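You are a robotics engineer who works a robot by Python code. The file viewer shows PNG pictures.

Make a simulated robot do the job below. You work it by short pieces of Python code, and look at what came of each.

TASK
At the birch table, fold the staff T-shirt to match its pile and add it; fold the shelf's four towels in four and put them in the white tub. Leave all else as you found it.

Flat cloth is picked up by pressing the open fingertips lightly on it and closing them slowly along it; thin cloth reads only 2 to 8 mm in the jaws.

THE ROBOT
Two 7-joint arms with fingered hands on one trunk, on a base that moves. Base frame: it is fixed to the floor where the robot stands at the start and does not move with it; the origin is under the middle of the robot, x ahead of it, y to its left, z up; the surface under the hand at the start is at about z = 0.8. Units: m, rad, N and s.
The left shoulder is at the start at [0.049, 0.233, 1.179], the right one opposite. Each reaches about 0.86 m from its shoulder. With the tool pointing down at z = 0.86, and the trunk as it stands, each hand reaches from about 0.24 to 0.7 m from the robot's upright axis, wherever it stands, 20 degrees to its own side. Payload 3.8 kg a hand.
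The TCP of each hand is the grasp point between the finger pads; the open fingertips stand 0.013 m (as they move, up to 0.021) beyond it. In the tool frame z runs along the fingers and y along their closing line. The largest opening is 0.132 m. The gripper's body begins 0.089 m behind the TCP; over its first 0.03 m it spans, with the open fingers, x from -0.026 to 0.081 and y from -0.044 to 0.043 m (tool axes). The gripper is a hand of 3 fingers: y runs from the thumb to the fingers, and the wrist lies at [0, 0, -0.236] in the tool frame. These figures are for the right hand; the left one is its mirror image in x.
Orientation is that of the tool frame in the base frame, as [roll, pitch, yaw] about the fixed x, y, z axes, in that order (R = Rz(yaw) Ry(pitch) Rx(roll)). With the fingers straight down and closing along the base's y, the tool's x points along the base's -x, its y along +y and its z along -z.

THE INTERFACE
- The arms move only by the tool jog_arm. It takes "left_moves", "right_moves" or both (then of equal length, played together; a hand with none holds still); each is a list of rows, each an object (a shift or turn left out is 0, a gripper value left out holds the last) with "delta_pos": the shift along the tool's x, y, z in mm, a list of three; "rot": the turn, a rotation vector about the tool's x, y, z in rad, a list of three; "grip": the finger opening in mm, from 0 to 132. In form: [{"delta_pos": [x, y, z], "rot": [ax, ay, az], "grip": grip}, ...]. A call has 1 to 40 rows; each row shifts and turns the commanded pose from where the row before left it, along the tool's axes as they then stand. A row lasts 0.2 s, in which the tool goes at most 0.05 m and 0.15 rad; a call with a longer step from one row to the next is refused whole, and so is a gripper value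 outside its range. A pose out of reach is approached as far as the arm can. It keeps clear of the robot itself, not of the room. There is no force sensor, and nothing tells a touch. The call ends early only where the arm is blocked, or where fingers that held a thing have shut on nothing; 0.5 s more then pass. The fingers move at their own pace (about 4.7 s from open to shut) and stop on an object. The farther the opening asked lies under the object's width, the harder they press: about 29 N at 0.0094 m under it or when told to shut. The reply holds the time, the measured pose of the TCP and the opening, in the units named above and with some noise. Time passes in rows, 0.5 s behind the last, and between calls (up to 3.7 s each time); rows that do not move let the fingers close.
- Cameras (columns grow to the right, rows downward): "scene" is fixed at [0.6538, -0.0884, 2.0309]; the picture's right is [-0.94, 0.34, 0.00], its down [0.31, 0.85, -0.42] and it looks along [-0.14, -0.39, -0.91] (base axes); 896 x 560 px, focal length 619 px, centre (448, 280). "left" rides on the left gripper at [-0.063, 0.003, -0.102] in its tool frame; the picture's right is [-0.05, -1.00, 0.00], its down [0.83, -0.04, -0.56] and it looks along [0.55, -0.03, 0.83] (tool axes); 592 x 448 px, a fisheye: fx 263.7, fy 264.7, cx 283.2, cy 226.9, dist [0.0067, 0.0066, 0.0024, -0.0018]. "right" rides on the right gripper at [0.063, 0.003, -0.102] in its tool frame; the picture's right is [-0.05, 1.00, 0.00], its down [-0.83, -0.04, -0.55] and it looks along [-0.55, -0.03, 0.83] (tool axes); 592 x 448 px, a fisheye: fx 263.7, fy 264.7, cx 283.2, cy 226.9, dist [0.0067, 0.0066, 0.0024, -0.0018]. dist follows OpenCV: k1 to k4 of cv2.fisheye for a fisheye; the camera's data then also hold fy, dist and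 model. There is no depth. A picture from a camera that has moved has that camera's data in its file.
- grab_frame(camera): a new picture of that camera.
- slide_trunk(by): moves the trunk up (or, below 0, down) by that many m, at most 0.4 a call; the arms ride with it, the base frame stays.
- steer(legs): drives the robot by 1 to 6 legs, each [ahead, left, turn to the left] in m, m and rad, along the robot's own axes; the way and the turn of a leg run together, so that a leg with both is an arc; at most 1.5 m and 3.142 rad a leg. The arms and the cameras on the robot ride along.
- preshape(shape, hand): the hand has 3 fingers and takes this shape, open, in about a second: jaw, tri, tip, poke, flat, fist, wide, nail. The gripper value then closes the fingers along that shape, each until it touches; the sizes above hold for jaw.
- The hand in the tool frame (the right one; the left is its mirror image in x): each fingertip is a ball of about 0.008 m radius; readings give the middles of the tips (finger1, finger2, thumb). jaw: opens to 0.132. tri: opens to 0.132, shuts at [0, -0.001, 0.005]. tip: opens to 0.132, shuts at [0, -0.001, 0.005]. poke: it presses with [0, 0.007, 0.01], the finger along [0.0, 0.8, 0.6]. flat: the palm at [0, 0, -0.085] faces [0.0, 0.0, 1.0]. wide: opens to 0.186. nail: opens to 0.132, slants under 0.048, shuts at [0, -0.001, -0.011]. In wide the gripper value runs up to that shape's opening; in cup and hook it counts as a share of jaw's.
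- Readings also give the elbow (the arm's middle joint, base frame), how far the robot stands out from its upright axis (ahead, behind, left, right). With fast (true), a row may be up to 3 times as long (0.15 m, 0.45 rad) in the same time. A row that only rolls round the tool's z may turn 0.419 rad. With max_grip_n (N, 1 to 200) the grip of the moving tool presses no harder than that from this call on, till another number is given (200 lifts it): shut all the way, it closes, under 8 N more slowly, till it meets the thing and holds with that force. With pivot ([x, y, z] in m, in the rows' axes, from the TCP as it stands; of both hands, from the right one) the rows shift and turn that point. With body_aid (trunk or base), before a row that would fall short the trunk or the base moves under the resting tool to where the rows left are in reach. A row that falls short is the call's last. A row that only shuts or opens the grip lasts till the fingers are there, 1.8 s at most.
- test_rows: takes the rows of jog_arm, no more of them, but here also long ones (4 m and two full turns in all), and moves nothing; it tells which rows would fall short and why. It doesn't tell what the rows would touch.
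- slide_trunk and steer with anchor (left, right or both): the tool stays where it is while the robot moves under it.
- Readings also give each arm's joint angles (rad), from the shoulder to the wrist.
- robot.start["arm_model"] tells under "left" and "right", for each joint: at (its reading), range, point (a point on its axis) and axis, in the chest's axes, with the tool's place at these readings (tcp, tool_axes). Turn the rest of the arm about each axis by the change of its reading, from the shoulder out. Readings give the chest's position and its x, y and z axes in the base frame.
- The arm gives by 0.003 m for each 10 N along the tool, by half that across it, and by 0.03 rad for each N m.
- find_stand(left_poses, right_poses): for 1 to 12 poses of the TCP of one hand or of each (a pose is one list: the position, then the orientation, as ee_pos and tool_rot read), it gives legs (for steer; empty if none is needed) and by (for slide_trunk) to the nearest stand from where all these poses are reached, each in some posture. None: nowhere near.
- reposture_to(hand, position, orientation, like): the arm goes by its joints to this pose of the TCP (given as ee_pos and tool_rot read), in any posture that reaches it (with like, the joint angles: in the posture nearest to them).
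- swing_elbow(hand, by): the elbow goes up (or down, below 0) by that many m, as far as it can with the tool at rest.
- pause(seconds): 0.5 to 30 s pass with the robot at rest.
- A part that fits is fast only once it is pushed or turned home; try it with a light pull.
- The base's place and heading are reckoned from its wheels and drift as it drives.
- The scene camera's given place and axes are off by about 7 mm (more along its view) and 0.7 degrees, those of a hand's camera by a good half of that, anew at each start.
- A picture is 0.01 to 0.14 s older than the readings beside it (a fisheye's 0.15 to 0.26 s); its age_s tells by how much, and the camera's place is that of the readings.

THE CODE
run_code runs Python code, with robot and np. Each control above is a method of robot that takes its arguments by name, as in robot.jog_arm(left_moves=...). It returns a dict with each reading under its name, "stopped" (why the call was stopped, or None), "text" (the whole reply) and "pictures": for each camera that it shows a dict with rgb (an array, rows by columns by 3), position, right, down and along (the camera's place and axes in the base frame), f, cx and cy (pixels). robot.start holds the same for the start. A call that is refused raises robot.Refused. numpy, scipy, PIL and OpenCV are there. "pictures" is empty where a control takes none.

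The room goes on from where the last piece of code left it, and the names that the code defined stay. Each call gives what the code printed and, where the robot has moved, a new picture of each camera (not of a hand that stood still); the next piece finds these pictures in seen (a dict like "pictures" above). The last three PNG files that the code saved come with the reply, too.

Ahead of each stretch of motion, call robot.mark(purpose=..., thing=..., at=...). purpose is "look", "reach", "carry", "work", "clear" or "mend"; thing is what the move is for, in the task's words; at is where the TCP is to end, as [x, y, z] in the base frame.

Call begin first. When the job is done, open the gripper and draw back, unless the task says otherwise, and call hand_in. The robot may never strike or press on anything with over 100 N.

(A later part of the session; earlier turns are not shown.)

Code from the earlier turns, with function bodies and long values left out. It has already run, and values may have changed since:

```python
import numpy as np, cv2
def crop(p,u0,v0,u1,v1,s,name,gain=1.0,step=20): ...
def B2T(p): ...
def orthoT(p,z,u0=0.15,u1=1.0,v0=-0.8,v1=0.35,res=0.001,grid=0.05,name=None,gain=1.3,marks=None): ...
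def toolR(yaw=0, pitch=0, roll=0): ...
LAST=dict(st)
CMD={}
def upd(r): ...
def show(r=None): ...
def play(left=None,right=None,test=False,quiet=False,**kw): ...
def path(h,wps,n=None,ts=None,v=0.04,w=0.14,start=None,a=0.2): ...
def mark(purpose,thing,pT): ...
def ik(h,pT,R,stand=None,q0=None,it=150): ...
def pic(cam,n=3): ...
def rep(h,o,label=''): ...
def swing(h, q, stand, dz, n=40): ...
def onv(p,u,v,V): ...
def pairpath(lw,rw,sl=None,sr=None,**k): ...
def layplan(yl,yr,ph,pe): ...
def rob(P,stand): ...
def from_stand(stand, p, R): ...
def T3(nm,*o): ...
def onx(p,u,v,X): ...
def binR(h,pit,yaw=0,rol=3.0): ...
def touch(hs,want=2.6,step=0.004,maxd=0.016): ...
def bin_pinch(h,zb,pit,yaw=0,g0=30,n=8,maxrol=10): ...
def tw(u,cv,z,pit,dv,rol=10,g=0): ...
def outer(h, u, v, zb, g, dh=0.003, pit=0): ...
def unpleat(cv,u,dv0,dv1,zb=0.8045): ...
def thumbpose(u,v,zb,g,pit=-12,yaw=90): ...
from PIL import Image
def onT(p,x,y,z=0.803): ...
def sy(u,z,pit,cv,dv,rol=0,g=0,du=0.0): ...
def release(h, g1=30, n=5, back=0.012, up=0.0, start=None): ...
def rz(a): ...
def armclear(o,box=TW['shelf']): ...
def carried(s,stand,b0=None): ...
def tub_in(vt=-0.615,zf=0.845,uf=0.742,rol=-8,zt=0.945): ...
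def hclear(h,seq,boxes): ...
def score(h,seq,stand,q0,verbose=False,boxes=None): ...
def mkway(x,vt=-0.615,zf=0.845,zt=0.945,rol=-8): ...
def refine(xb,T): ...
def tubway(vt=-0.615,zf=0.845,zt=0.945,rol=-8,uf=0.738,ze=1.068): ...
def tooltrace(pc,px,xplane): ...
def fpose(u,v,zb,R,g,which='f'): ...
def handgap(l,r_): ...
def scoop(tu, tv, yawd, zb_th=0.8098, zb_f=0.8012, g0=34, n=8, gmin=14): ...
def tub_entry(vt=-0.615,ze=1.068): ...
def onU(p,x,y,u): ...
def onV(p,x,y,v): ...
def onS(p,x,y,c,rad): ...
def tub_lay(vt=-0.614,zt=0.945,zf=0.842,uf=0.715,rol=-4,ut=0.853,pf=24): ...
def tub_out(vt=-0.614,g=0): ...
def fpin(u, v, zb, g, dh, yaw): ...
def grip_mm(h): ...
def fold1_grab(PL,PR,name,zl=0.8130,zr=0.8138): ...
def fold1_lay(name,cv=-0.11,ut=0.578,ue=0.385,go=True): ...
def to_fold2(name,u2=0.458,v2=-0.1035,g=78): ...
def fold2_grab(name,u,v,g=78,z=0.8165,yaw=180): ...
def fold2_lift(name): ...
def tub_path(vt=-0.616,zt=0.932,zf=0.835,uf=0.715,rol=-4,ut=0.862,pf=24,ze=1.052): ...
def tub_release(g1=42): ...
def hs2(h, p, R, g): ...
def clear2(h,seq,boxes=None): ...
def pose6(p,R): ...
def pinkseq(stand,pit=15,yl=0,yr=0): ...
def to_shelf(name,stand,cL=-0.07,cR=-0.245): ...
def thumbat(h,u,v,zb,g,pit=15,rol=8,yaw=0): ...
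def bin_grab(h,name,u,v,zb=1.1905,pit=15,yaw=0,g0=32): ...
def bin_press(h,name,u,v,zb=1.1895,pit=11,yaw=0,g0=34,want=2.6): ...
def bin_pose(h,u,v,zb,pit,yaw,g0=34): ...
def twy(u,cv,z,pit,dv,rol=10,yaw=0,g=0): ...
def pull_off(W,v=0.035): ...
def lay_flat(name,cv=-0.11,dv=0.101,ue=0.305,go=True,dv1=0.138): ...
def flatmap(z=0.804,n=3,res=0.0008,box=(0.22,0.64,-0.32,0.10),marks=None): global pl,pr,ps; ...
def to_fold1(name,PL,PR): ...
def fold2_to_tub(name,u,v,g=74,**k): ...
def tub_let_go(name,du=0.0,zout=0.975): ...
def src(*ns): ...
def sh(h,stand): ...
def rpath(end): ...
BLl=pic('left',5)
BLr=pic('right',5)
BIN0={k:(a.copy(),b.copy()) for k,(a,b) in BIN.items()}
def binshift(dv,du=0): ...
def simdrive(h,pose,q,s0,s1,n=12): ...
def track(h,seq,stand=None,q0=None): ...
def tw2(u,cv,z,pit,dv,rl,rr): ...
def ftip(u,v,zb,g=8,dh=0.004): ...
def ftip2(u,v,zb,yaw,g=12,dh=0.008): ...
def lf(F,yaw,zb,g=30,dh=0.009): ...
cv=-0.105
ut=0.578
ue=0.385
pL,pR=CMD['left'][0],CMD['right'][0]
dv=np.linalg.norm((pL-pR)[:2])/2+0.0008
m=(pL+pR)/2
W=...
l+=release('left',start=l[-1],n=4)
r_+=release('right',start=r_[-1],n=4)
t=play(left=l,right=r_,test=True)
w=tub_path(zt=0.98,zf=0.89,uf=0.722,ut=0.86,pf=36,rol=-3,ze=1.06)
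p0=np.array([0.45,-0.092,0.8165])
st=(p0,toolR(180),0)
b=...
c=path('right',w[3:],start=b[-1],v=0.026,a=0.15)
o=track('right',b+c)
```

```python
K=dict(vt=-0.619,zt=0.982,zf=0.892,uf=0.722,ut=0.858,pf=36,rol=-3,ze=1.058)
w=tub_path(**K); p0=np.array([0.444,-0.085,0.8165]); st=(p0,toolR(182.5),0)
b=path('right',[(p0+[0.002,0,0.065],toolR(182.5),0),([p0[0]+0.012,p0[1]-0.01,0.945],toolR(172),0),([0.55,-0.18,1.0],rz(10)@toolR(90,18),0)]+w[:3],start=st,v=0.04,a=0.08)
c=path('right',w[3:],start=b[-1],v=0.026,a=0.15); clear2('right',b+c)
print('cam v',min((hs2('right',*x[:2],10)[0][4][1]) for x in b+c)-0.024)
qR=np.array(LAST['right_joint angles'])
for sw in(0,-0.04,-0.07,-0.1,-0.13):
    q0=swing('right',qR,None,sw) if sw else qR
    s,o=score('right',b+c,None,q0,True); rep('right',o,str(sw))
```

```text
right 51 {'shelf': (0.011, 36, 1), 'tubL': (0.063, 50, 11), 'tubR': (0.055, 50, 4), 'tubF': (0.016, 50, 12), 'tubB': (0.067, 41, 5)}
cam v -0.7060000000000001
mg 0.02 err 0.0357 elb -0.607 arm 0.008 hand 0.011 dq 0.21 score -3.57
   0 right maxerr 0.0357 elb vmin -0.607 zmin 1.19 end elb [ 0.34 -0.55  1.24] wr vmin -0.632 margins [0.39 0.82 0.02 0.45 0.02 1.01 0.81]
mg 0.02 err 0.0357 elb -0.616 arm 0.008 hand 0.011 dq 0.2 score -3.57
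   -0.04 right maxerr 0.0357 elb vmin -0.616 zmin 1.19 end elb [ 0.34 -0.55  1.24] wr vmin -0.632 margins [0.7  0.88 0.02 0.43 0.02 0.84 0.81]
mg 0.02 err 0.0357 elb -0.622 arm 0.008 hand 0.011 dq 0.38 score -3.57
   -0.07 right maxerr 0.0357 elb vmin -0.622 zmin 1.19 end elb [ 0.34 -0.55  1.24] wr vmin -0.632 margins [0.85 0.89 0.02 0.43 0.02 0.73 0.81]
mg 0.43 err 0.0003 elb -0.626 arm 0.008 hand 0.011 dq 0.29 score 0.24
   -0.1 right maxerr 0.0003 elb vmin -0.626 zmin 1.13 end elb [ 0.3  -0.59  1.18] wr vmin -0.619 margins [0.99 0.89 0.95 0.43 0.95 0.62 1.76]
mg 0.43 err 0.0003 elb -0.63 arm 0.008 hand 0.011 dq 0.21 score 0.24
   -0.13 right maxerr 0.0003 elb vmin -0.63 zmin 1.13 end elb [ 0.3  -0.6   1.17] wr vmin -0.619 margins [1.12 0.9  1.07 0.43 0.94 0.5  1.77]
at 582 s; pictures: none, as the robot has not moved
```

```python
def tub_path2(vt=-0.619,zt=0.982,zf=0.892,uf=0.722,ut=0.858,pf=36,rol=-3,ze=1.055,pm=72):
    return [([0.65,-0.37,1.04],rz(14)@toolR(90,44),0),([0.70,-0.545,ze+0.008],rz(6)@toolR(90,61),0),([0.765,vt,ze],toolR(90,pm-1),0),([ut-0.018,vt,min(zt+0.042,ze-0.018)],toolR(90,pm+1),0),([ut,vt,zt+0.005],toolR(90,pm-3),0),
            ([ut-0.03,vt,zt-0.022],toolR(90,pm-13),0),([0.77,vt,(zt+zf)/2-0.014],toolR(90,(pm-13+pf)/2-2,rol/2),0),([uf,vt,zf],toolR(90,pf,rol),0)]
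def carry2(p0,R0,**k):
    w=tub_path2(**k); st=(p0,R0,0)
    b=path('right',[(p0+[0.002,0,0.065],R0,0),([p0[0]+0.012,p0[1]-0.01,0.945],toolR(172),0),([0.55,-0.18,1.0],rz(10)@toolR(90,18),0)]+w[:3],start=st,v=0.04,a=0.08)
    return b+path('right',w[3:],start=b[-1],v=0.026,a=0.15)
for pm in(70,73,76):
    s_=carry2(p0,toolR(182.5),pm=pm); clear2('right',s_)
    for sw in(-0.1,-0.13):
        s,o=score('right',s_,None,swing('right',qR,None,sw),True); rep('right',o,str(sw))
```

```text
right 49 {'shelf': (0.023, 34, 2), 'tubL': (0.063, 48, 11), 'tubR': (0.055, 48, 4), 'tubF': (0.016, 48, 12), 'tubB': (0.066, 40, 5)}
mg 0.02 err 0.0351 elb -0.627 arm 0.031 hand 0.021 dq 0.31 score -3.51
   -0.1 right maxerr 0.0351 elb vmin -0.627 zmin 1.16 end elb [ 0.34 -0.55  1.24] wr vmin -0.623 margins [0.99 0.89 0.02 0.43 0.02 0.62 0.92]
mg 0.43 err 0.0003 elb -0.631 arm 0.031 hand 0.021 dq 0.27 score 0.85
   -0.13 right maxerr 0.0003 elb vmin -0.631 zmin 1.11 end elb [ 0.3  -0.6   1.17] wr vmin -0.619 margins [1.12 0.9  1.07 0.43 0.93 0.5  1.77]
right 49 {'shelf': (0.028, 28, 16), 'tubL': (0.063, 48, 11), 'tubR': (0.055, 48, 4), 'tubF': (0.016, 48, 12), 'tubB': (0.066, 40, 5)}
mg 0.02 err 0.0351 elb -0.627 arm 0.041 hand 0.027 dq 0.27 score -3.51
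   -0.1 right maxerr 0.0351 elb vmin -0.627 zmin 1.16 end elb [ 0.34 -0.55  1.24] wr vmin -0.623 margins [0.99 0.89 0.02 0.43 0.02 0.62 0.93]
mg 0.02 err 0.0352 elb -0.631 arm 0.042 hand 0.027 dq 0.28 score -3.52
   -0.13 right maxerr 0.0352 elb vmin -0.631 zmin 1.13 end elb [ 0.34 -0.55  1.24] wr vmin -0.623 margins [1.02 0.9  0.02 0.43 0.02 0.5  0.93]
right 50 {'shelf': (0.028, 28, 16), 'tubL': (0.063, 49, 11), 'tubR': (0.055, 49, 4), 'tubF': (0.016, 49, 12), 'tubB': (0.065, 40, 9)}
mg 0.02 err 0.0351 elb -0.627 arm 0.053 hand 0.029 dq 0.25 score -3.51
   -0.1 right maxerr 0.0351 elb vmin -0.627 zmin 1.15 end elb [ 0.34 -0.55  1.24] wr vmin -0.623 margins [0.99 0.89 0.02 0.43 0.02 0.62 0.95]
mg 0.02 err 0.0351 elb -0.631 arm 0.053 hand 0.029 dq 0.28 score -3.51
   -0.13 right maxerr 0.0351 elb vmin -0.631 zmin 1.13 end elb [ 0.34 -0.55  1.24] wr vmin -0.623 margins [1.01 0.9  0.02 0.43 0.02 0.5  0.95]
at 582 s; pictures: none, as the robot has not moved
```

```python
for pm in(69,71):
    s_=carry2(p0,toolR(182.5),pm=pm)
    for sw in(-0.13,-0.16,-0.19):
        q0=swing('right',qR,None,sw); s,o=score('right',s_,None,q0,True); Q=np.array([x[0] for x in o])
        print(pm,sw,'q0',q0.round(2),'min q6',Q[:,5].min().round(2),'q5',Q[24::2,4].round(1))
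```

```text
mg 0.43 err 0.0003 elb -0.631 arm 0.027 hand 0.019 dq 0.22 score 0.83
69 -0.13 q0 [ 1.7   0.55 -1.47  1.9  -1.7   1.39  0.06] min q6 0.2 q5 [-1.9 -1.9 -1.9 -1.9 -1.9 -1.8 -1.5 -1.3 -1.2 -1.3 -1.4 -1.5 -1.5]
mg 0.38 err 0.0003 elb -0.635 arm 0.027 hand 0.019 dq 0.18 score 0.78
69 -0.16 q0 [ 1.59  0.53 -1.36  1.89 -1.76  1.5   0.04] min q6 0.3 q5 [-1.9 -1.9 -1.9 -1.9 -1.9 -1.8 -1.6 -1.4 -1.4 -1.5 -1.6 -1.6 -1.6]
mg 0.26 err 0.0003 elb -0.637 arm 0.027 hand 0.019 dq 0.16 score 0.72
69 -0.19 q0 [ 1.49  0.5  -1.25  1.89 -1.83  1.61  0.02] min q6 0.4 q5 [-2.  -2.  -1.9 -1.9 -1.9 -1.9 -1.8 -1.6 -1.6 -1.7 -1.7 -1.8 -1.8]
mg 0.43 err 0.0003 elb -0.631 arm 0.034 hand 0.024 dq 0.35 score 0.85
71 -0.13 q0 [ 1.7   0.55 -1.47  1.9  -1.7   1.39  0.06] min q6 0.11 q5 [-1.9 -1.9 -1.9 -1.9 -2.  -1.9 -1.4 -1.2 -1.2 -1.3 -1.4 -1.5 -1.5]
mg 0.38 err 0.0003 elb -0.635 arm 0.034 hand 0.024 dq 0.22 score 0.78
71 -0.16 q0 [ 1.59  0.53 -1.36  1.89 -1.76  1.5   0.04] min q6 0.23 q5 [-1.9 -1.9 -1.9 -1.9 -1.9 -1.9 -1.6 -1.4 -1.4 -1.5 -1.5 -1.6 -1.6]
mg 0.26 err 0.0003 elb -0.637 arm 0.034 hand 0.024 dq 0.18 score 0.72
71 -0.19 q0 [ 1.49  0.5  -1.25  1.89 -1.83  1.61  0.02] min q6 0.35 q5 [-2.  -2.  -1.9 -1.9 -1.9 -1.9 -1.8 -1.6 -1.6 -1.7 -1.7 -1.7 -1.8]
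at 582 s; pictures: none, as the robot has not moved
```

```python
mark('reach','green towel',p0); r=robot.swing_elbow(hand='right',by=-0.16); upd(r); show()
r=fold2_grab('green towel',0.445,-0.085,g=74,yaw=182.5); print(LAST['right_fingertips'])
pl=pic('left',3); pr=pic('right',3); crop(pr,130,30,470,310,3,'a.png',gain=1.8)
```

```text
t 583.9 stopped None base [ 0.09  -0.087] -4.8
left p [0.4844 0.0759 0.9308] dp(mm) [-0.8 -0.   1.1] dR [-0.  -0.1  0. ] g 30.0 elb [0.382 0.372 1.24 ] q [1.78, 1.36, -1.532, 2.262, -1.511, 1.213, 1.278]
right p [ 0.4494 -0.0927  0.8511] dp(mm) [-0.6 -0.7  1.1] dR [-0.1  0.1  0.1] g 73.8 elb [ 0.435 -0.389  1.128] q [1.639, 0.539, -1.408, 1.892, -1.728, 1.45, 0.045]
give 3.0000000000000027
t 590.4 stopped None base [ 0.09  -0.087] -4.8
left p [0.4844 0.0757 0.9307] dp(mm) [-0.9 -0.2  1. ] dR [-0.  -0.1  0. ] g 30.0 elb [0.383 0.372 1.24 ] q [1.78, 1.36, -1.532, 2.262, -1.511, 1.213, 1.278]
right p [ 0.4445 -0.0851  0.8189] dp(mm) [-0.5 -0.1  2.4] dR [ 0.   0.  -0.2] g 15.4 elb [ 0.433 -0.379  1.109] q [1.599, 0.496, -1.457, 1.861, -1.792, 1.41, 0.021]
[[0.0119, 0.0113, 0.0041], [-0.0128, 0.0123, 0.0041], [-0.0001, -0.0097, 0.0006]]
at 590 s; pictures: scene, right, a.png
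```

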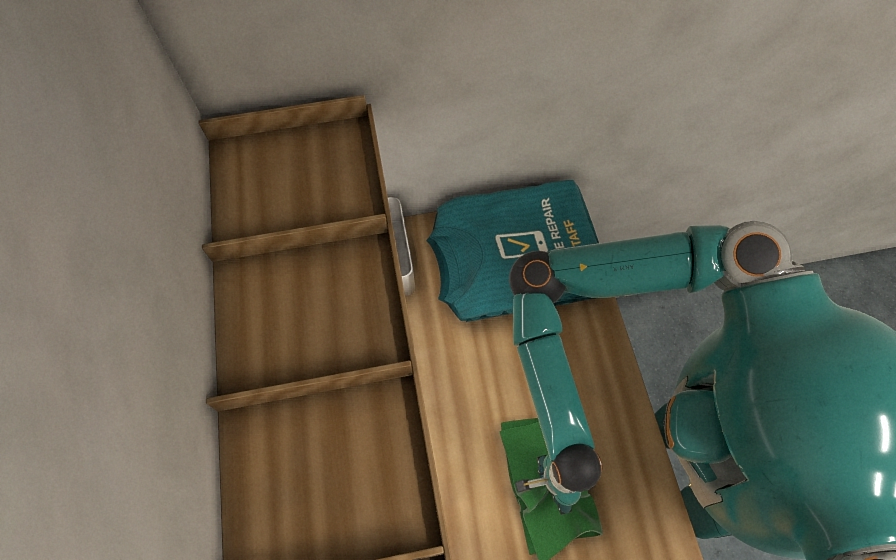

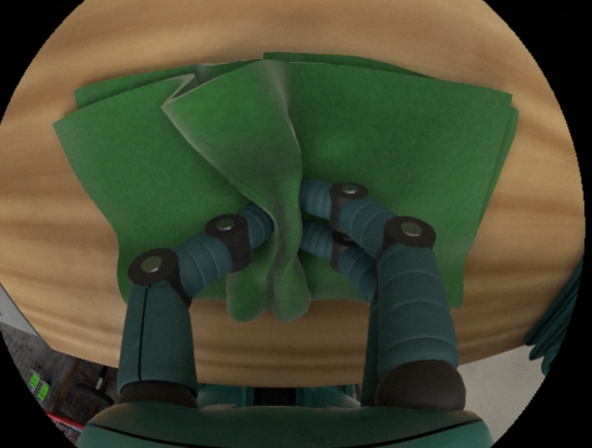

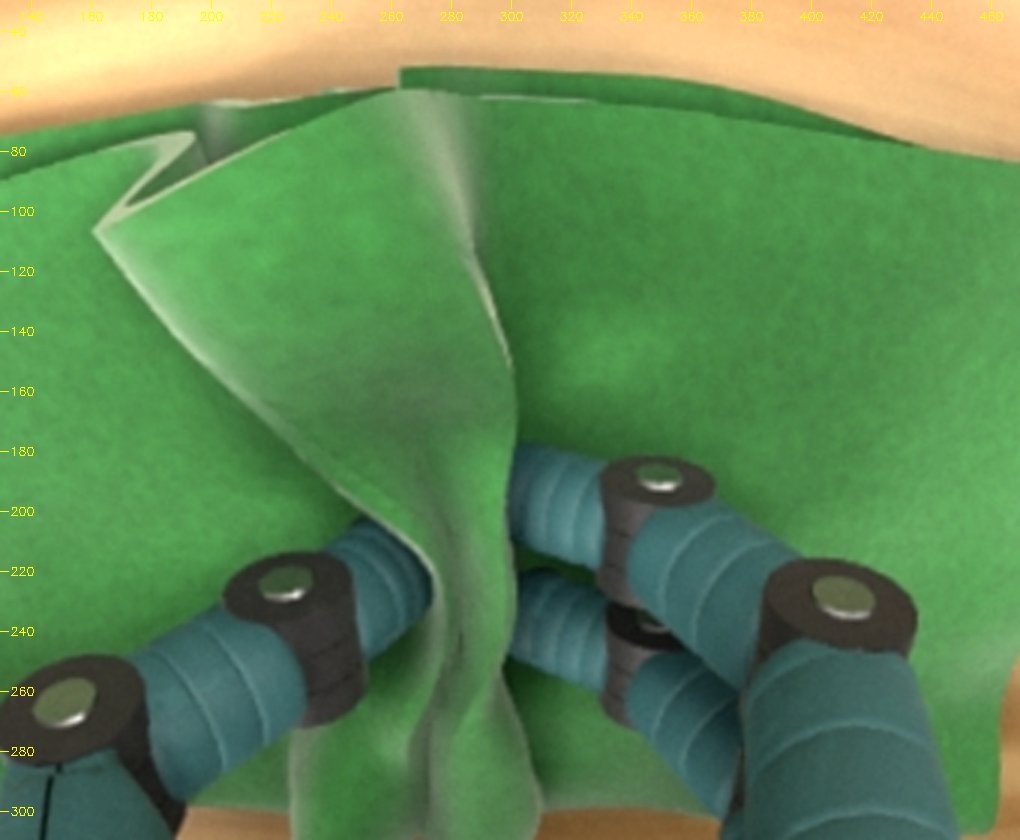

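```python
p0,R0,_=CMD['right']; w=tub_path2(pm=70)
b=path('right',[(p0+[0.002,0,0.065],R0,0),([p0[0]+0.012,p0[1]-0.01,0.945],toolR(172),0),([0.55,-0.18,1.0],rz(10)@toolR(90,18),0)]+w[:3],v=0.04,a=0.1)
c=path('right',w[3:],start=b[-1],v=0.026,a=0.15)
s,o=score('right',b+c,None,np.array(LAST['right_joint angles']),True); cl=clear2('right',b+c)
t=play(right=b+c,test=True)
if s>0.4 and cl>0.004 and 'every row' in t['text']:
    mark('carry','green towel',c[-1][0]); r=play(right=b)
    pl=pic('left',3); pr=pic('right',4); crop(pr,0,0,592,448,2,'a.png',gain=1.6,step=40); crop(pl,200,300,450,420,5,'b.png',gain=2.0)
```

```text
mg 0.44 err 0.0003 elb -0.633 arm 0.031 hand 0.021 dq 0.22 score 0.81
right 50 {'shelf': (0.023, 35, 2), 'tubL': (0.063, 49, 11), 'tubR': (0.055, 49, 4), 'tubF': (0.016, 49, 12), 'tubB': (0.066, 41, 5)}
test 50 rows, step 2 : every row is in reach
right fingertips at the last pose, as now bent (base frame): [[0.601, -0.741, 0.883], [0.603, -0.717, 0.88], [0.618, -0.731, 0.897]]
t 597.9 stopped None base [ 0.09  -0.087] -4.8
left p [0.4845 0.0758 0.9302] dp(mm) [-0.7 -0.1  0.5] dR [-0.  -0.1  0. ] g 30.0 elb [0.383 0.373 1.239] q [1.784, 1.363, -1.529, 2.265, -1.51, 1.215, 1.279]
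right p [ 0.7654 -0.6179  1.0549] dp(mm) [ 0.4  1.1 -0.1] dR [-0.  -0.1 -0. ] g 11.4 elb [ 0.248 -0.622  1.181] q [1.293, 1.484, -1.138, 1.372, -1.909, 0.237, 0.478]
at 599 s; pictures: scene, right, a.png, b.png
```

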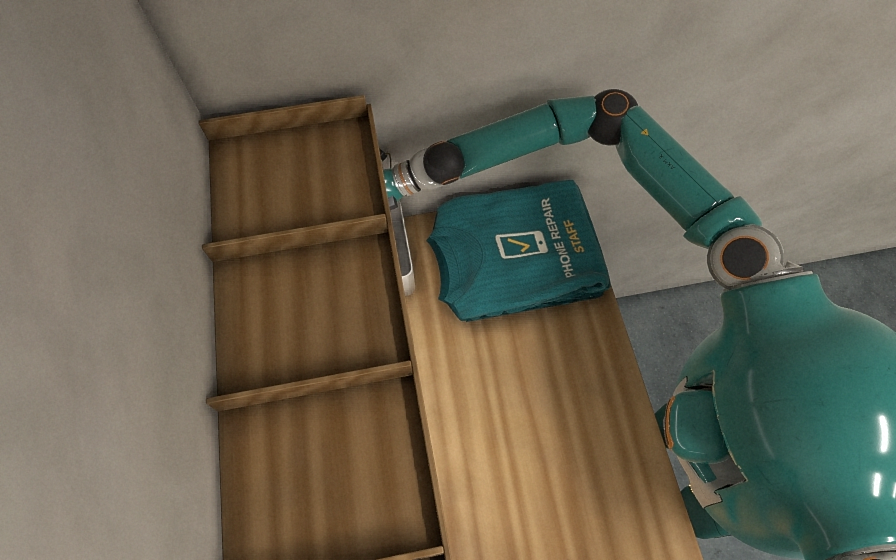

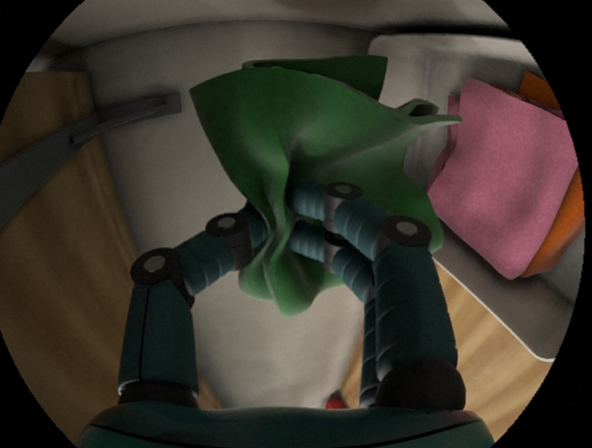

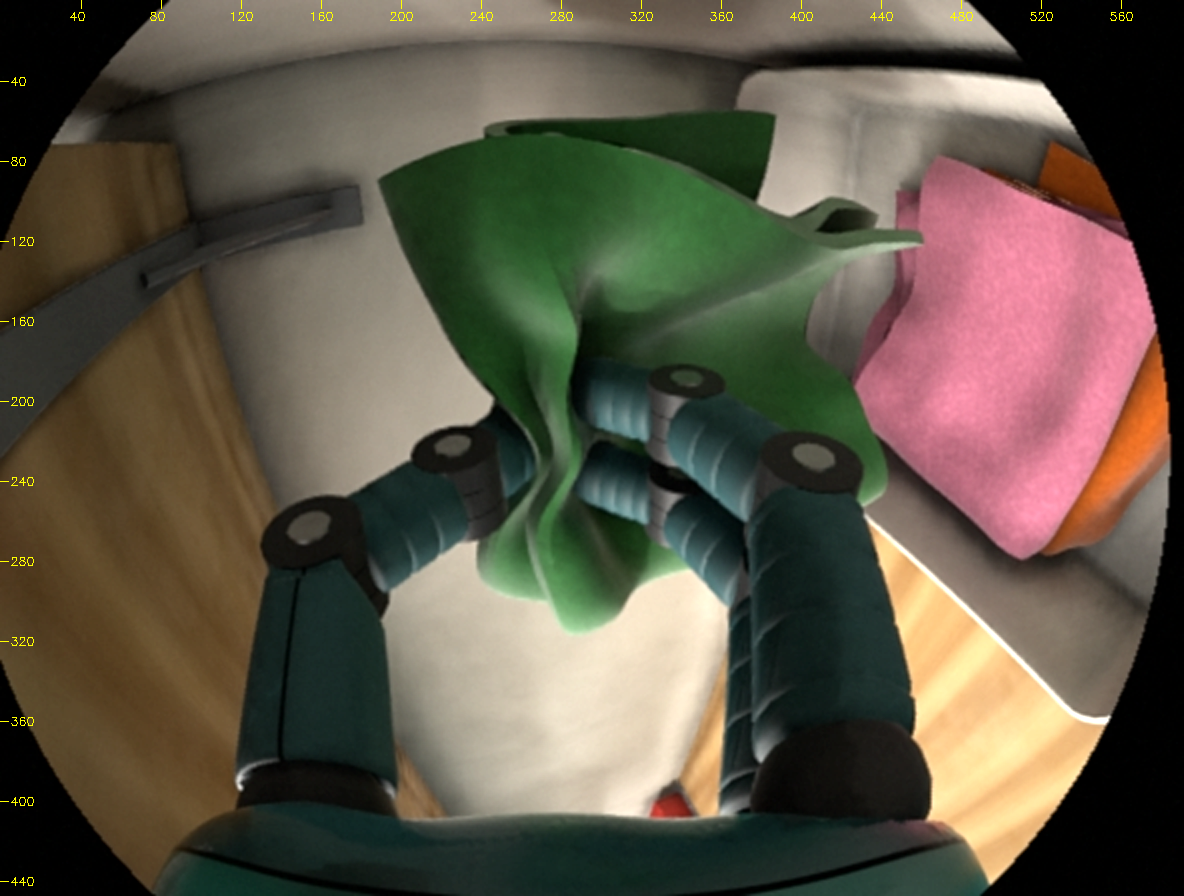

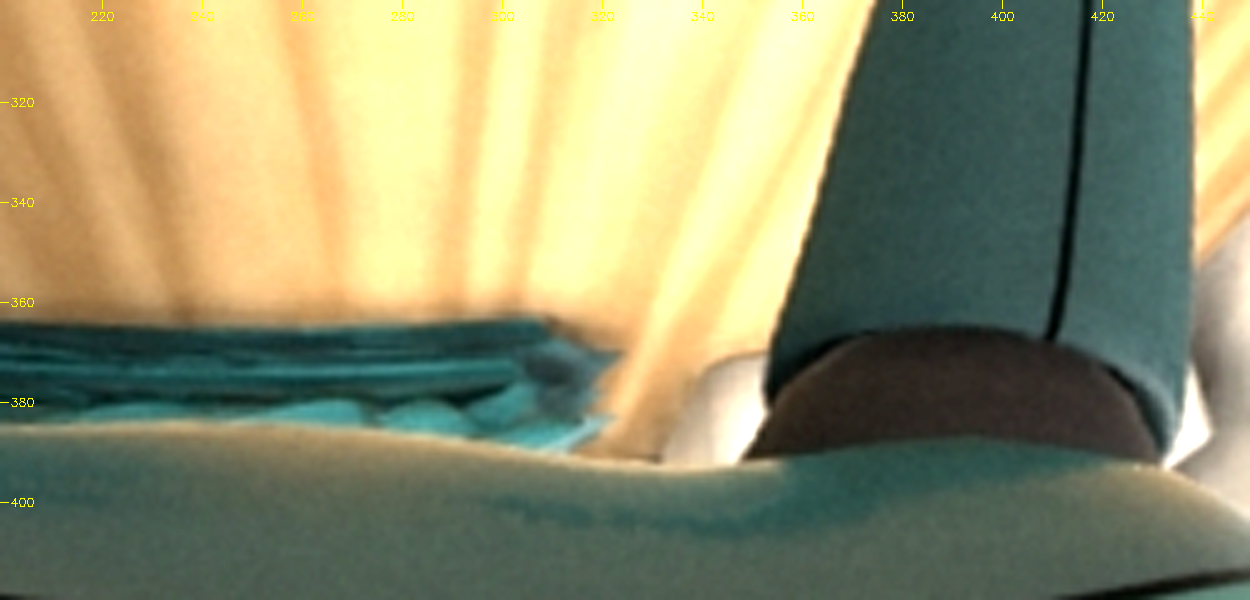

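```python
PR1=pr
c1=path('right',w[3:5],v=0.026,a=0.2); clear2('right',c1)
mark('carry','green towel',c[-1][0]); r=play(right=c1)
pr=pic('right',4); crop(pr,0,0,592,448,2,'a.png',gain=1.6,step=40)
```

```text
right 7 {'shelf': (0.023, 0, 2), 'tubL': (0.084, 6, 11), 'tubR': (0.081, 6, 7), 'tubF': (0.124, 6, 2), 'tubB': (0.071, 6, 5)}
t 601.3 stopped None base [ 0.09  -0.087] -4.8
left p [0.4845 0.0757 0.9303] dp(mm) [-0.8 -0.2  0.6] dR [-0.  -0.1  0. ] g 30.0 elb [0.383 0.373 1.239] q [1.784, 1.363, -1.529, 2.265, -1.51, 1.215, 1.279]
right p [ 0.8577 -0.6189  0.9866] dp(mm) [-0.3  0.1 -0.4] dR [ 0.3 -0.2  0.1] g 11.2 elb [ 0.352 -0.543  1.109] q [1.325, 1.009, -0.935, 0.677, -1.271, 0.353, -0.504]
at 602 s; pictures: scene, right, a.png
```

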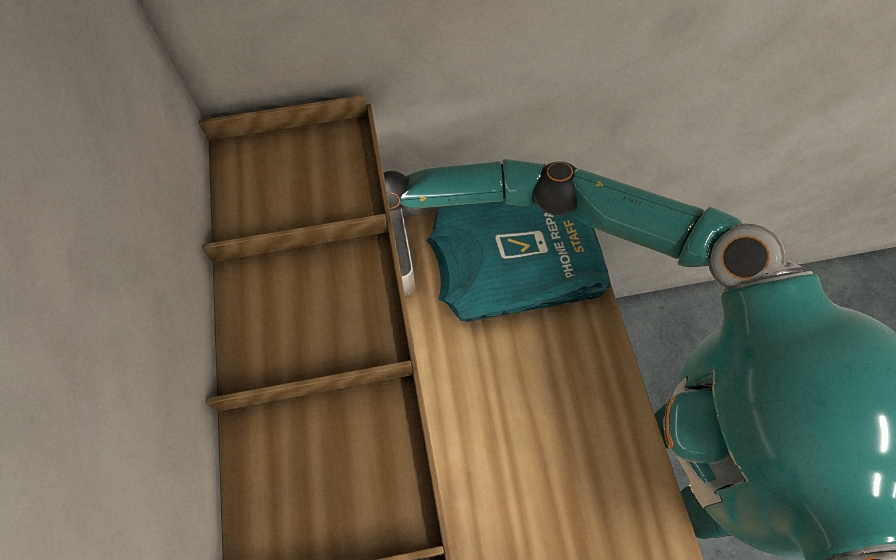

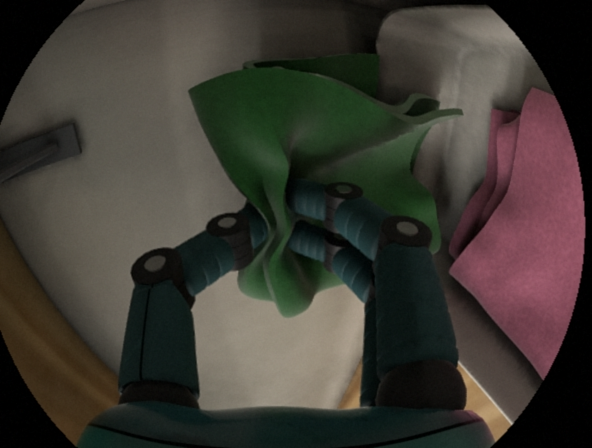

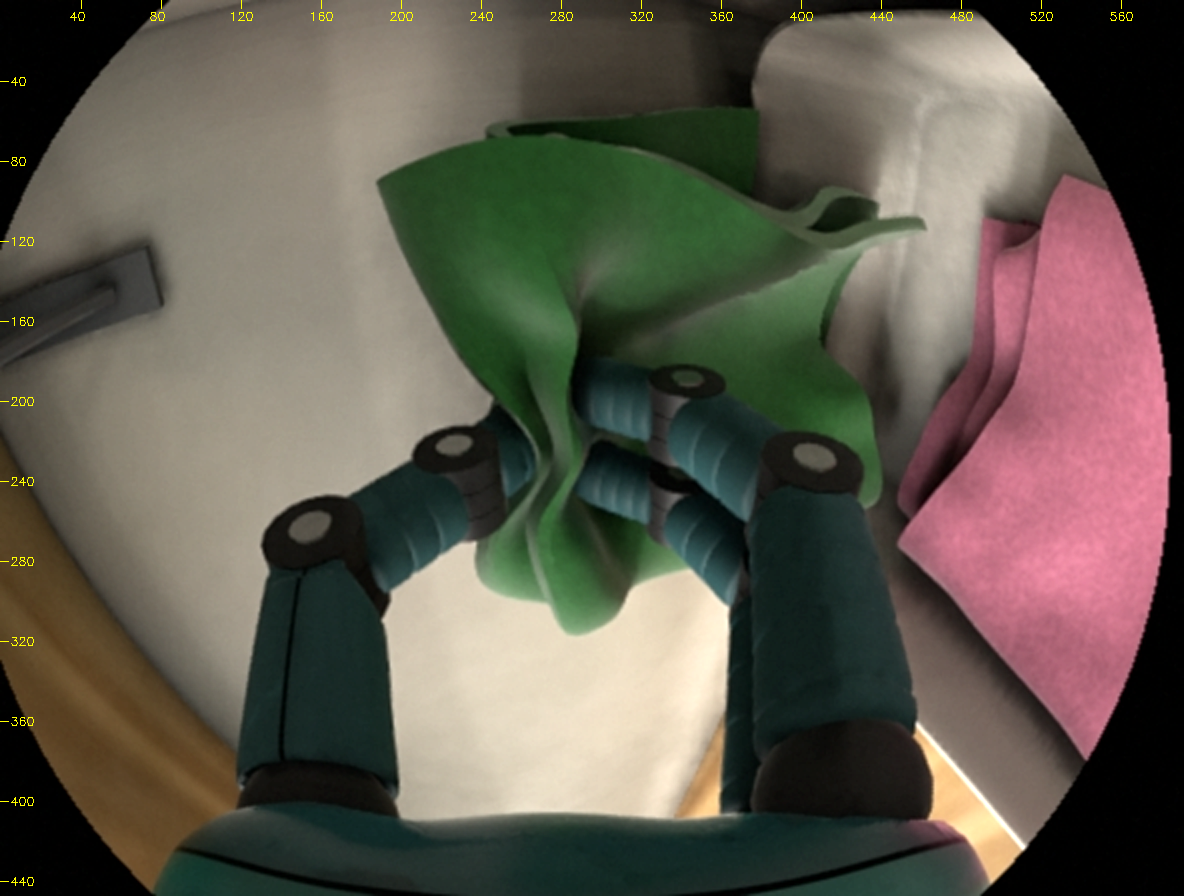

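```python
T3('pink far right top',(PR1,468,77),(pr,531,87))
T3('pink far left top',(PR1,426,191),(pr,448.5,271))
T3('pink far right low',(PR1,448,95),(pr,491,108))
T3('tub corner',(PR1,371,40),(pr,382,20))
for v in(-0.67,-0.69,-0.70): print('far half corner',onV(pr,377,54,v).round(3),onV(PR1,387,57,v).round(3),'near',onV(pr,461,113,v).round(3))
for u in(0.84,0.86,0.88): print('left bottom',onU(pr,436,250,u).round(3))
```

```text
pink far right top [ 0.8158 -0.6935  0.8432] [0.0002 0.0002]
pink far left top [ 0.8152 -0.5781  0.8901] [0.0028 0.0028]
pink far right low [ 0.8486 -0.6711  0.8283] [0.001 0.001]
tub corner [ 0.873  -0.7153  0.9199] [0.0014 0.0014]
far half corner [ 0.572 -0.67   1.192] [ 0.474 -0.67   1.261] near [ 0.834 -0.67   0.896]
far half corner [ 0.815 -0.69   0.974] [ 0.728 -0.69   1.032] near [ 0.738 -0.69   1.062]
far half corner [ 0.936 -0.7    0.866] [ 0.855 -0.7    0.917] near [ 0.689 -0.7    1.144]
left bottom [ 0.84  -0.571  0.876]
left bottom [ 0.86  -0.542  0.839]
left bottom [ 0.88  -0.514  0.802]
at 602 s; pictures: none, as the robot has not moved
```

```python
w=tub_path2(pm=70,zf=0.889,uf=0.724,rol=-4)
c2=path('right',[([0.852,-0.619,0.972],toolR(90,64),0),([0.824,-0.619,0.95],toolR(90,56,-1),0)]+w[6:],v=0.024,a=0.18); clear2('right',c2); rep('right',track('right',c2))
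mark('carry','green towel',c2[-1][0]); r=play(right=c2)
pr=pic('right',4); crop(pr,0,0,592,448,2,'a.png',gain=1.6,step=40)
```

```text
right 10 {'shelf': (0.05, 4, 0), 'tubL': (0.063, 9, 11), 'tubR': (0.053, 9, 4), 'tubF': (0.015, 9, 12), 'tubB': (0.063, 1, 9)}
    right maxerr 0.0001 elb vmin -0.596 zmin 1.11 end elb [ 0.3  -0.6   1.16] wr vmin -0.619 margins [1.59 1.26 1.23 0.64 1.27 1.33 2.54]
t 604.3 stopped None base [ 0.09  -0.087] -4.8
left p [0.4847 0.0757 0.9301] dp(mm) [-0.5 -0.2  0.4] dR [0. 0. 0.] g 30.0 elb [0.383 0.373 1.239] q [1.784, 1.363, -1.529, 2.265, -1.51, 1.215, 1.279]
right p [ 0.7242 -0.619   0.889 ] dp(mm) [0.2 0.  0. ] dR [-0.  -0.2  0.4] g 10.5 elb [ 0.295 -0.596  1.154] q [1.353, 1.306, -1.306, 1.166, -1.597, 0.679, 0.124]
at 605 s; pictures: scene, right, a.png
```

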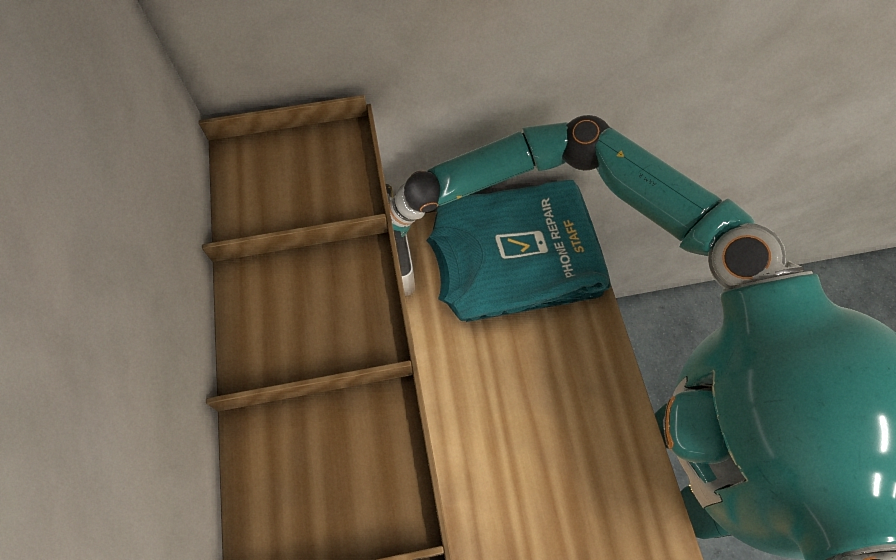

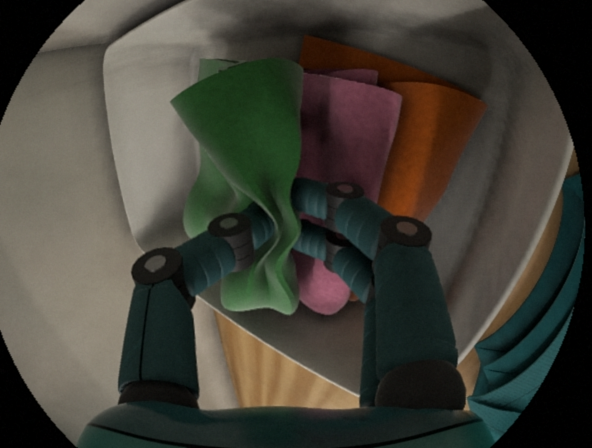

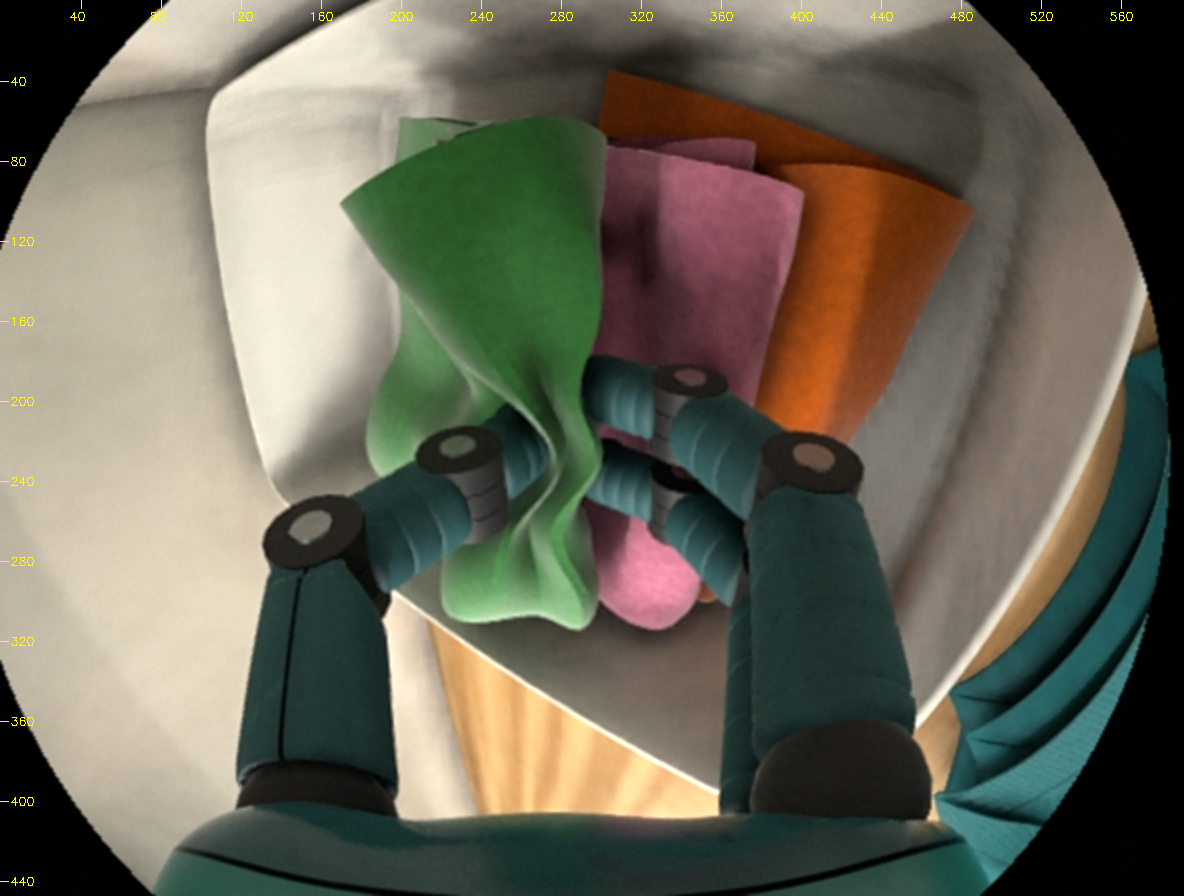

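```python
r=tub_let_go('green towel',du=-0.004,zout=0.995)
pr=pic('right',4); PR2=pr; crop(pr,130,0,530,320,3,'a.png',gain=1.6,step=20)
```

```text
right 15 {'shelf': (0.036, 14, 2), 'tubL': (0.063, 0, 11), 'tubR': (0.054, 0, 4), 'tubF': (0.005, 9, 11), 'tubB': (0.128, 9, 13)}
t 608.5 stopped None base [ 0.09  -0.087] -4.8
left p [0.4846 0.0758 0.9299] dp(mm) [-0.6 -0.1  0.2] dR [0. 0. 0.] g 30.0 elb [0.383 0.373 1.239] q [1.78, 1.36, -1.531, 2.262, -1.511, 1.213, 1.278]
right p [ 0.7182 -0.612   0.995 ] dp(mm) [0.2 0.  0. ] dR [-0.1 -0.1  0.1] g 69.1 elb [ 0.257 -0.615  1.202] q [1.45, 1.485, -1.281, 1.389, -1.655, 0.684, 0.248]
at 608 s; pictures: scene, right, a.png
```

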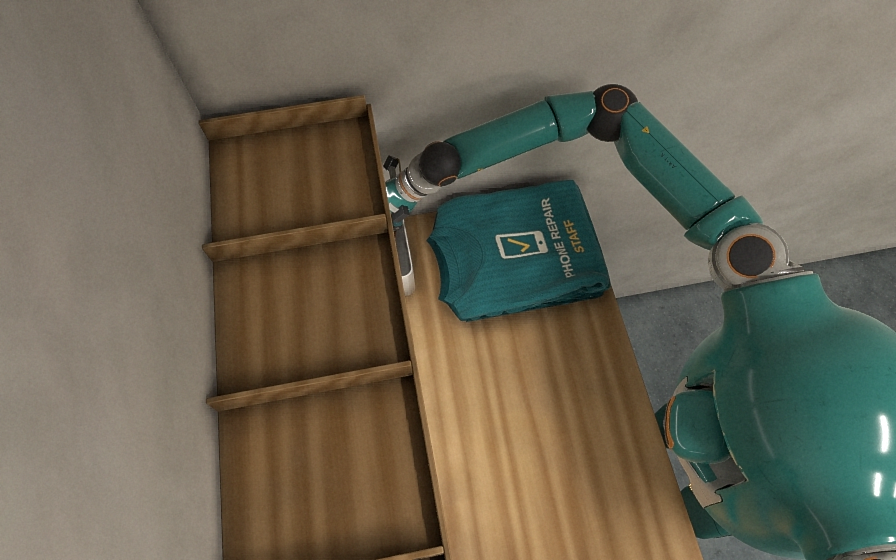

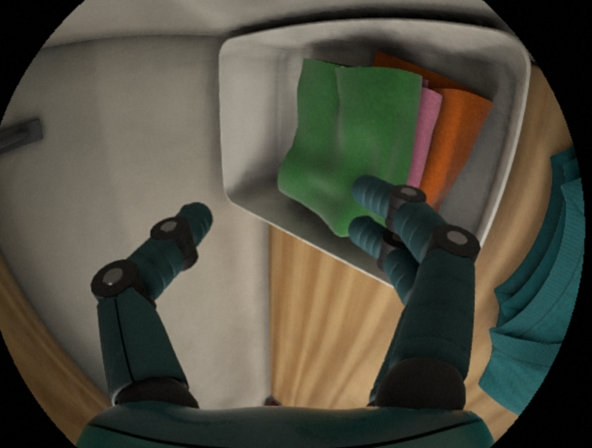

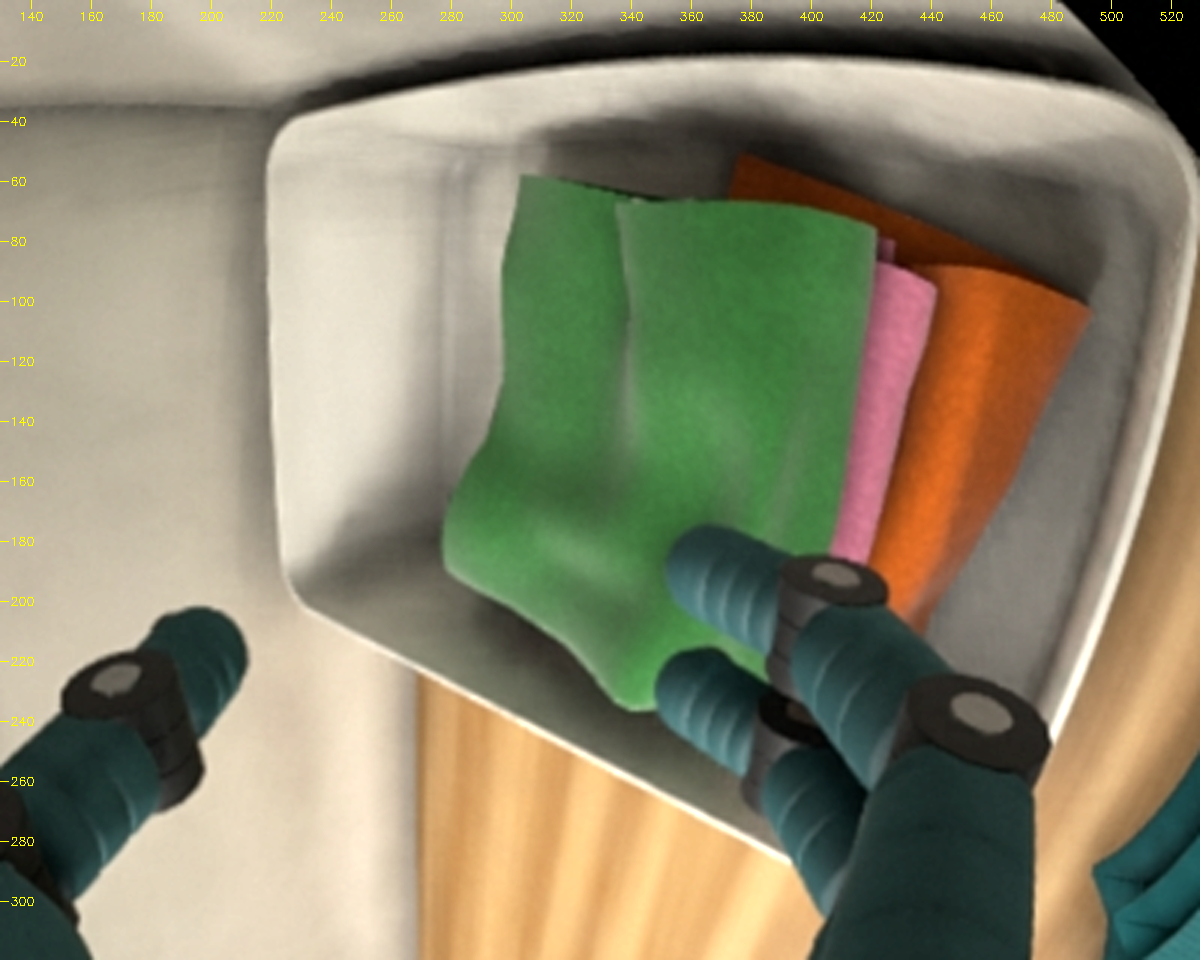

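```python
Image.fromarray(np.hstack([orthoT(p,1.197,0.62,0.94,-0.06,0.28,0.0005,gain=2.8) for p in(BLl,BLr)])).save('a.png')
crop(BLl,50,0,420,210,3,'b.png',gain=3.0); crop(BLr,0,0,160,190,5,'c.png',gain=3.0)
print(B2T(BLl['position']).round(3),B2T(BLr['position']).round(3))
```

```text
[0.672 0.036 1.41 ] [ 0.676 -0.128  1.399]
at 608 s; pictures: a.png, b.png, c.png
```

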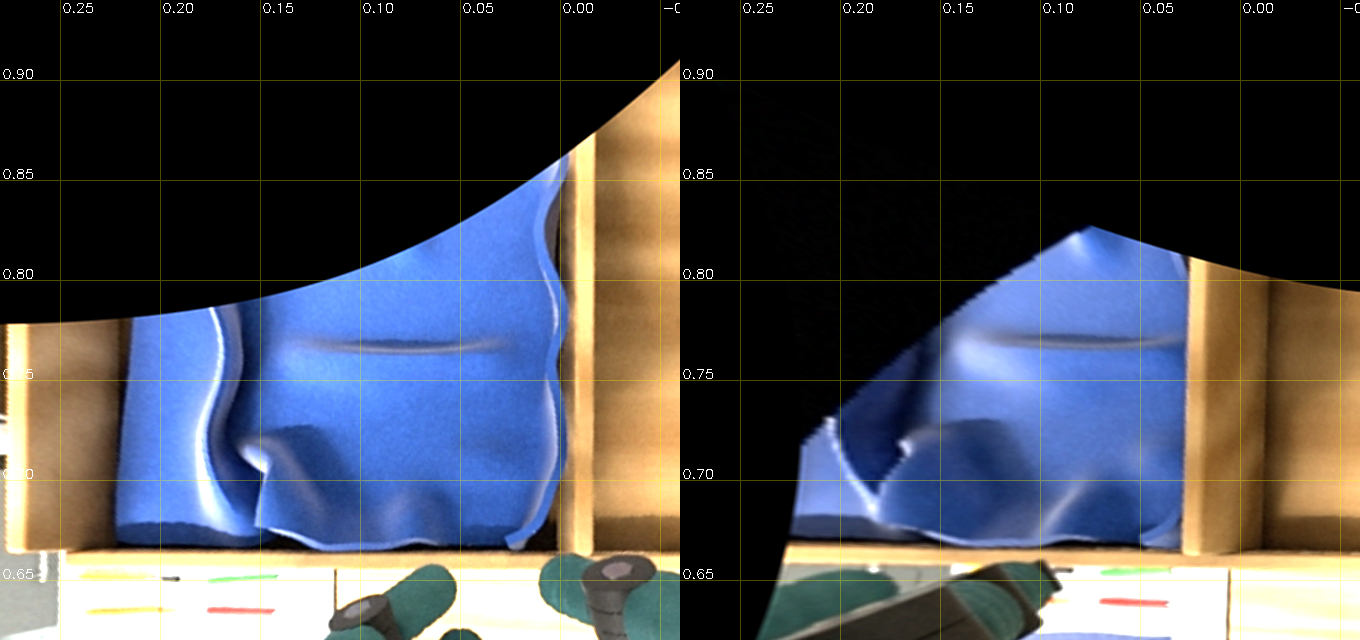

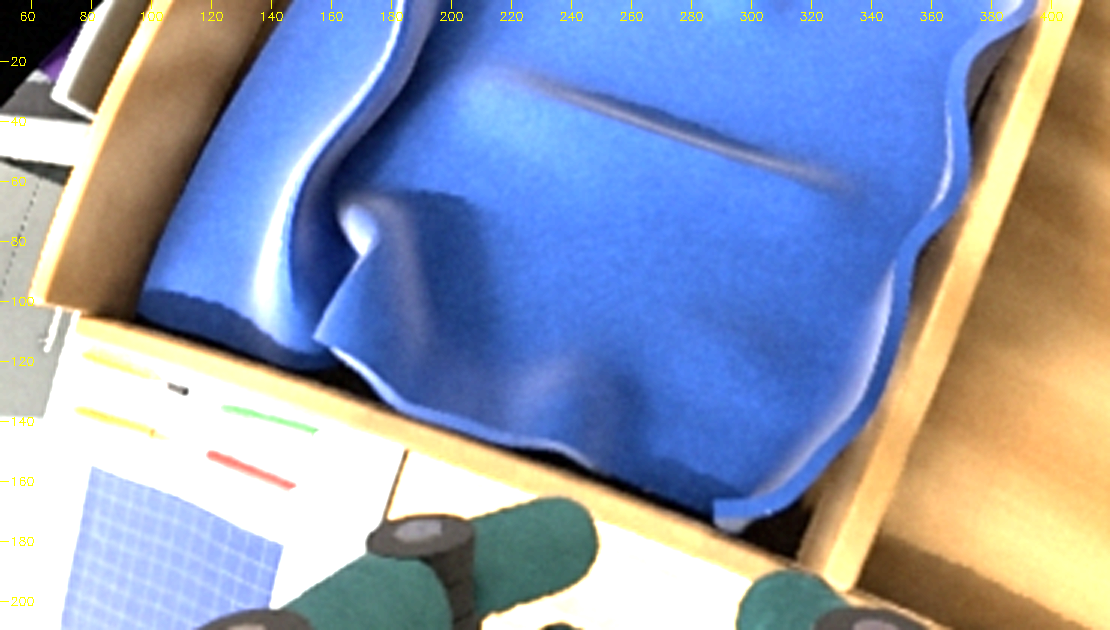

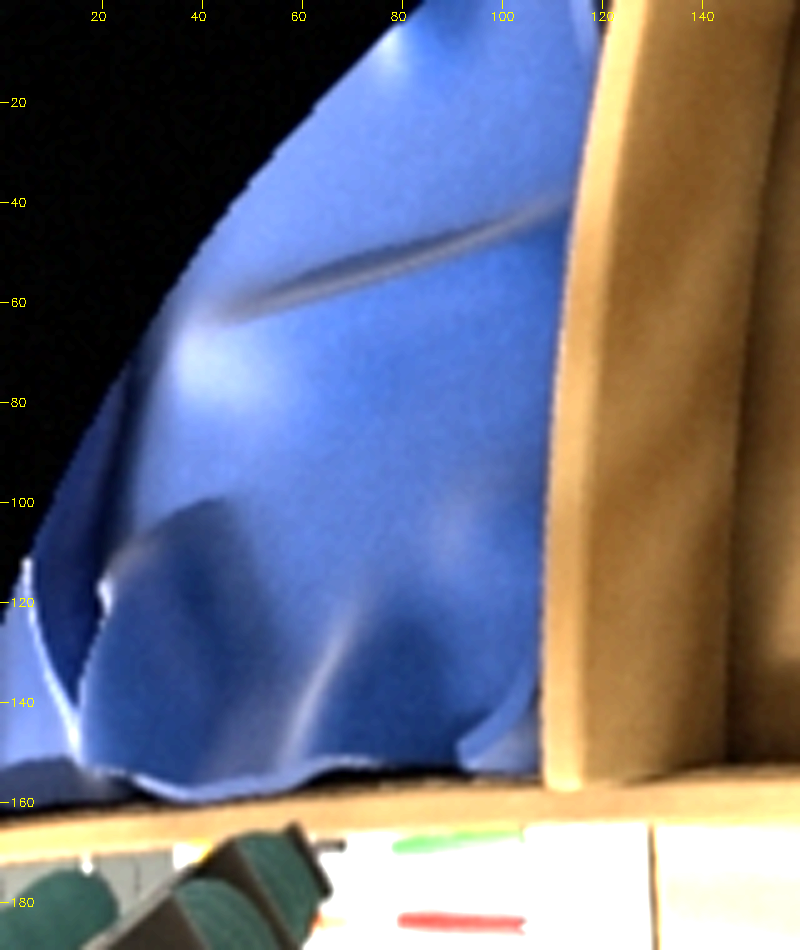

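```python
T3('blue right corner',(BLl,288,167),(BLr,91.5,149.5))
T3('blue peak',(BLl,156,112),(BLr,15.5,151))
binshift(0)
BIN0['d4']=(np.array([0.66,0.227,1.19]),np.array([0.94,0.236,1.237])); binshift(0)
print('left divider top',onT(BLl,62,100,1.237).round(3),onT(BLl,66,101,1.237).round(3),'d0',onT(BLl,324,194,1.237).round(3),onT(BLl,333,196,1.237).round(3))
qR0=np.array([2.35,0.6,-1.6,0.8,-1.3,1.8,-0.8]); qL0=np.array([2.35,0.7,-1.6,0.8,-1.3,1.8,-0.9])
def q4(h,P,st):
    q,e,_=ik(h,P[0],P[1],st,qR0 if h=='right' else qL0); return round(float(q[3]),2) if e<0.001 else -round(float(e),3)
for st in[(0.098,-0.02,14),(0.098,-0.02,18),(0.098,-0.02,22),(0.098,-0.02,26),(0.098,0.0,22)]:
    print(st,'R',[q4('right',P,st) for P in(thumbat('right',0.70,0.075,1.192,14,rol=14,yaw=12),thumbat('right',0.70,0.11,1.192,20,pit=14,rol=9,yaw=12),thumbat('right',0.70,0.11,1.19,5,pit=11,rol=8,yaw=12),thumbat('right',0.70,0.095,1.19,5,pit=11,rol=8,yaw=12))])
for st in[(0.098,-0.02,8),(0.098,-0.02,5),(0.098,-0.03,2),(0.098,-0.05,0)]:
    print(st,'L',[q4('left',thumbat('left',0.70,v,1.19,5,pit=11,rol=8),st) for v in(0.09,0.12,0.15)],'R hold',q4('right',(np.array([0.71,-0.05,1.262]),rz(10)@toolR(180,22,10),0),st))
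```

```text
blue right corner [0.6716 0.0283 1.2214] [0.0002 0.0002]
blue peak [0.6786 0.1339 1.2283] [0.0017 0.0017]
left divider top [0.666 0.227 1.237] [0.666 0.221 1.237] d0 [0.664 0.    1.237] [ 0.665 -0.006  1.237]
(0.098, -0.02, 14) R [0.75, 0.53, -0.002, 0.46]
(0.098, -0.02, 18) R [0.9, 0.74, 0.59, 0.7]
(0.098, -0.02, 22) R [1.03, 0.89, 0.78, 0.87]
(0.098, -0.02, 26) R [1.14, 1.02, 0.93, 1.0]
(0.098, 0.0, 22) R [1.11, 0.99, 0.89, 0.96]
(0.098, -0.02, 8) L [0.49, 0.6, 0.68] R hold 1.11
(0.098, -0.02, 5) L [0.67, 0.76, 0.81] R hold 1.03
(0.098, -0.03, 2) L [0.83, 0.89, 0.94] R hold 0.92
(0.098, -0.05, 0) L [0.94, 0.99, 1.02] R hold 0.8
at 608 s; pictures: none, as the robot has not moved
```

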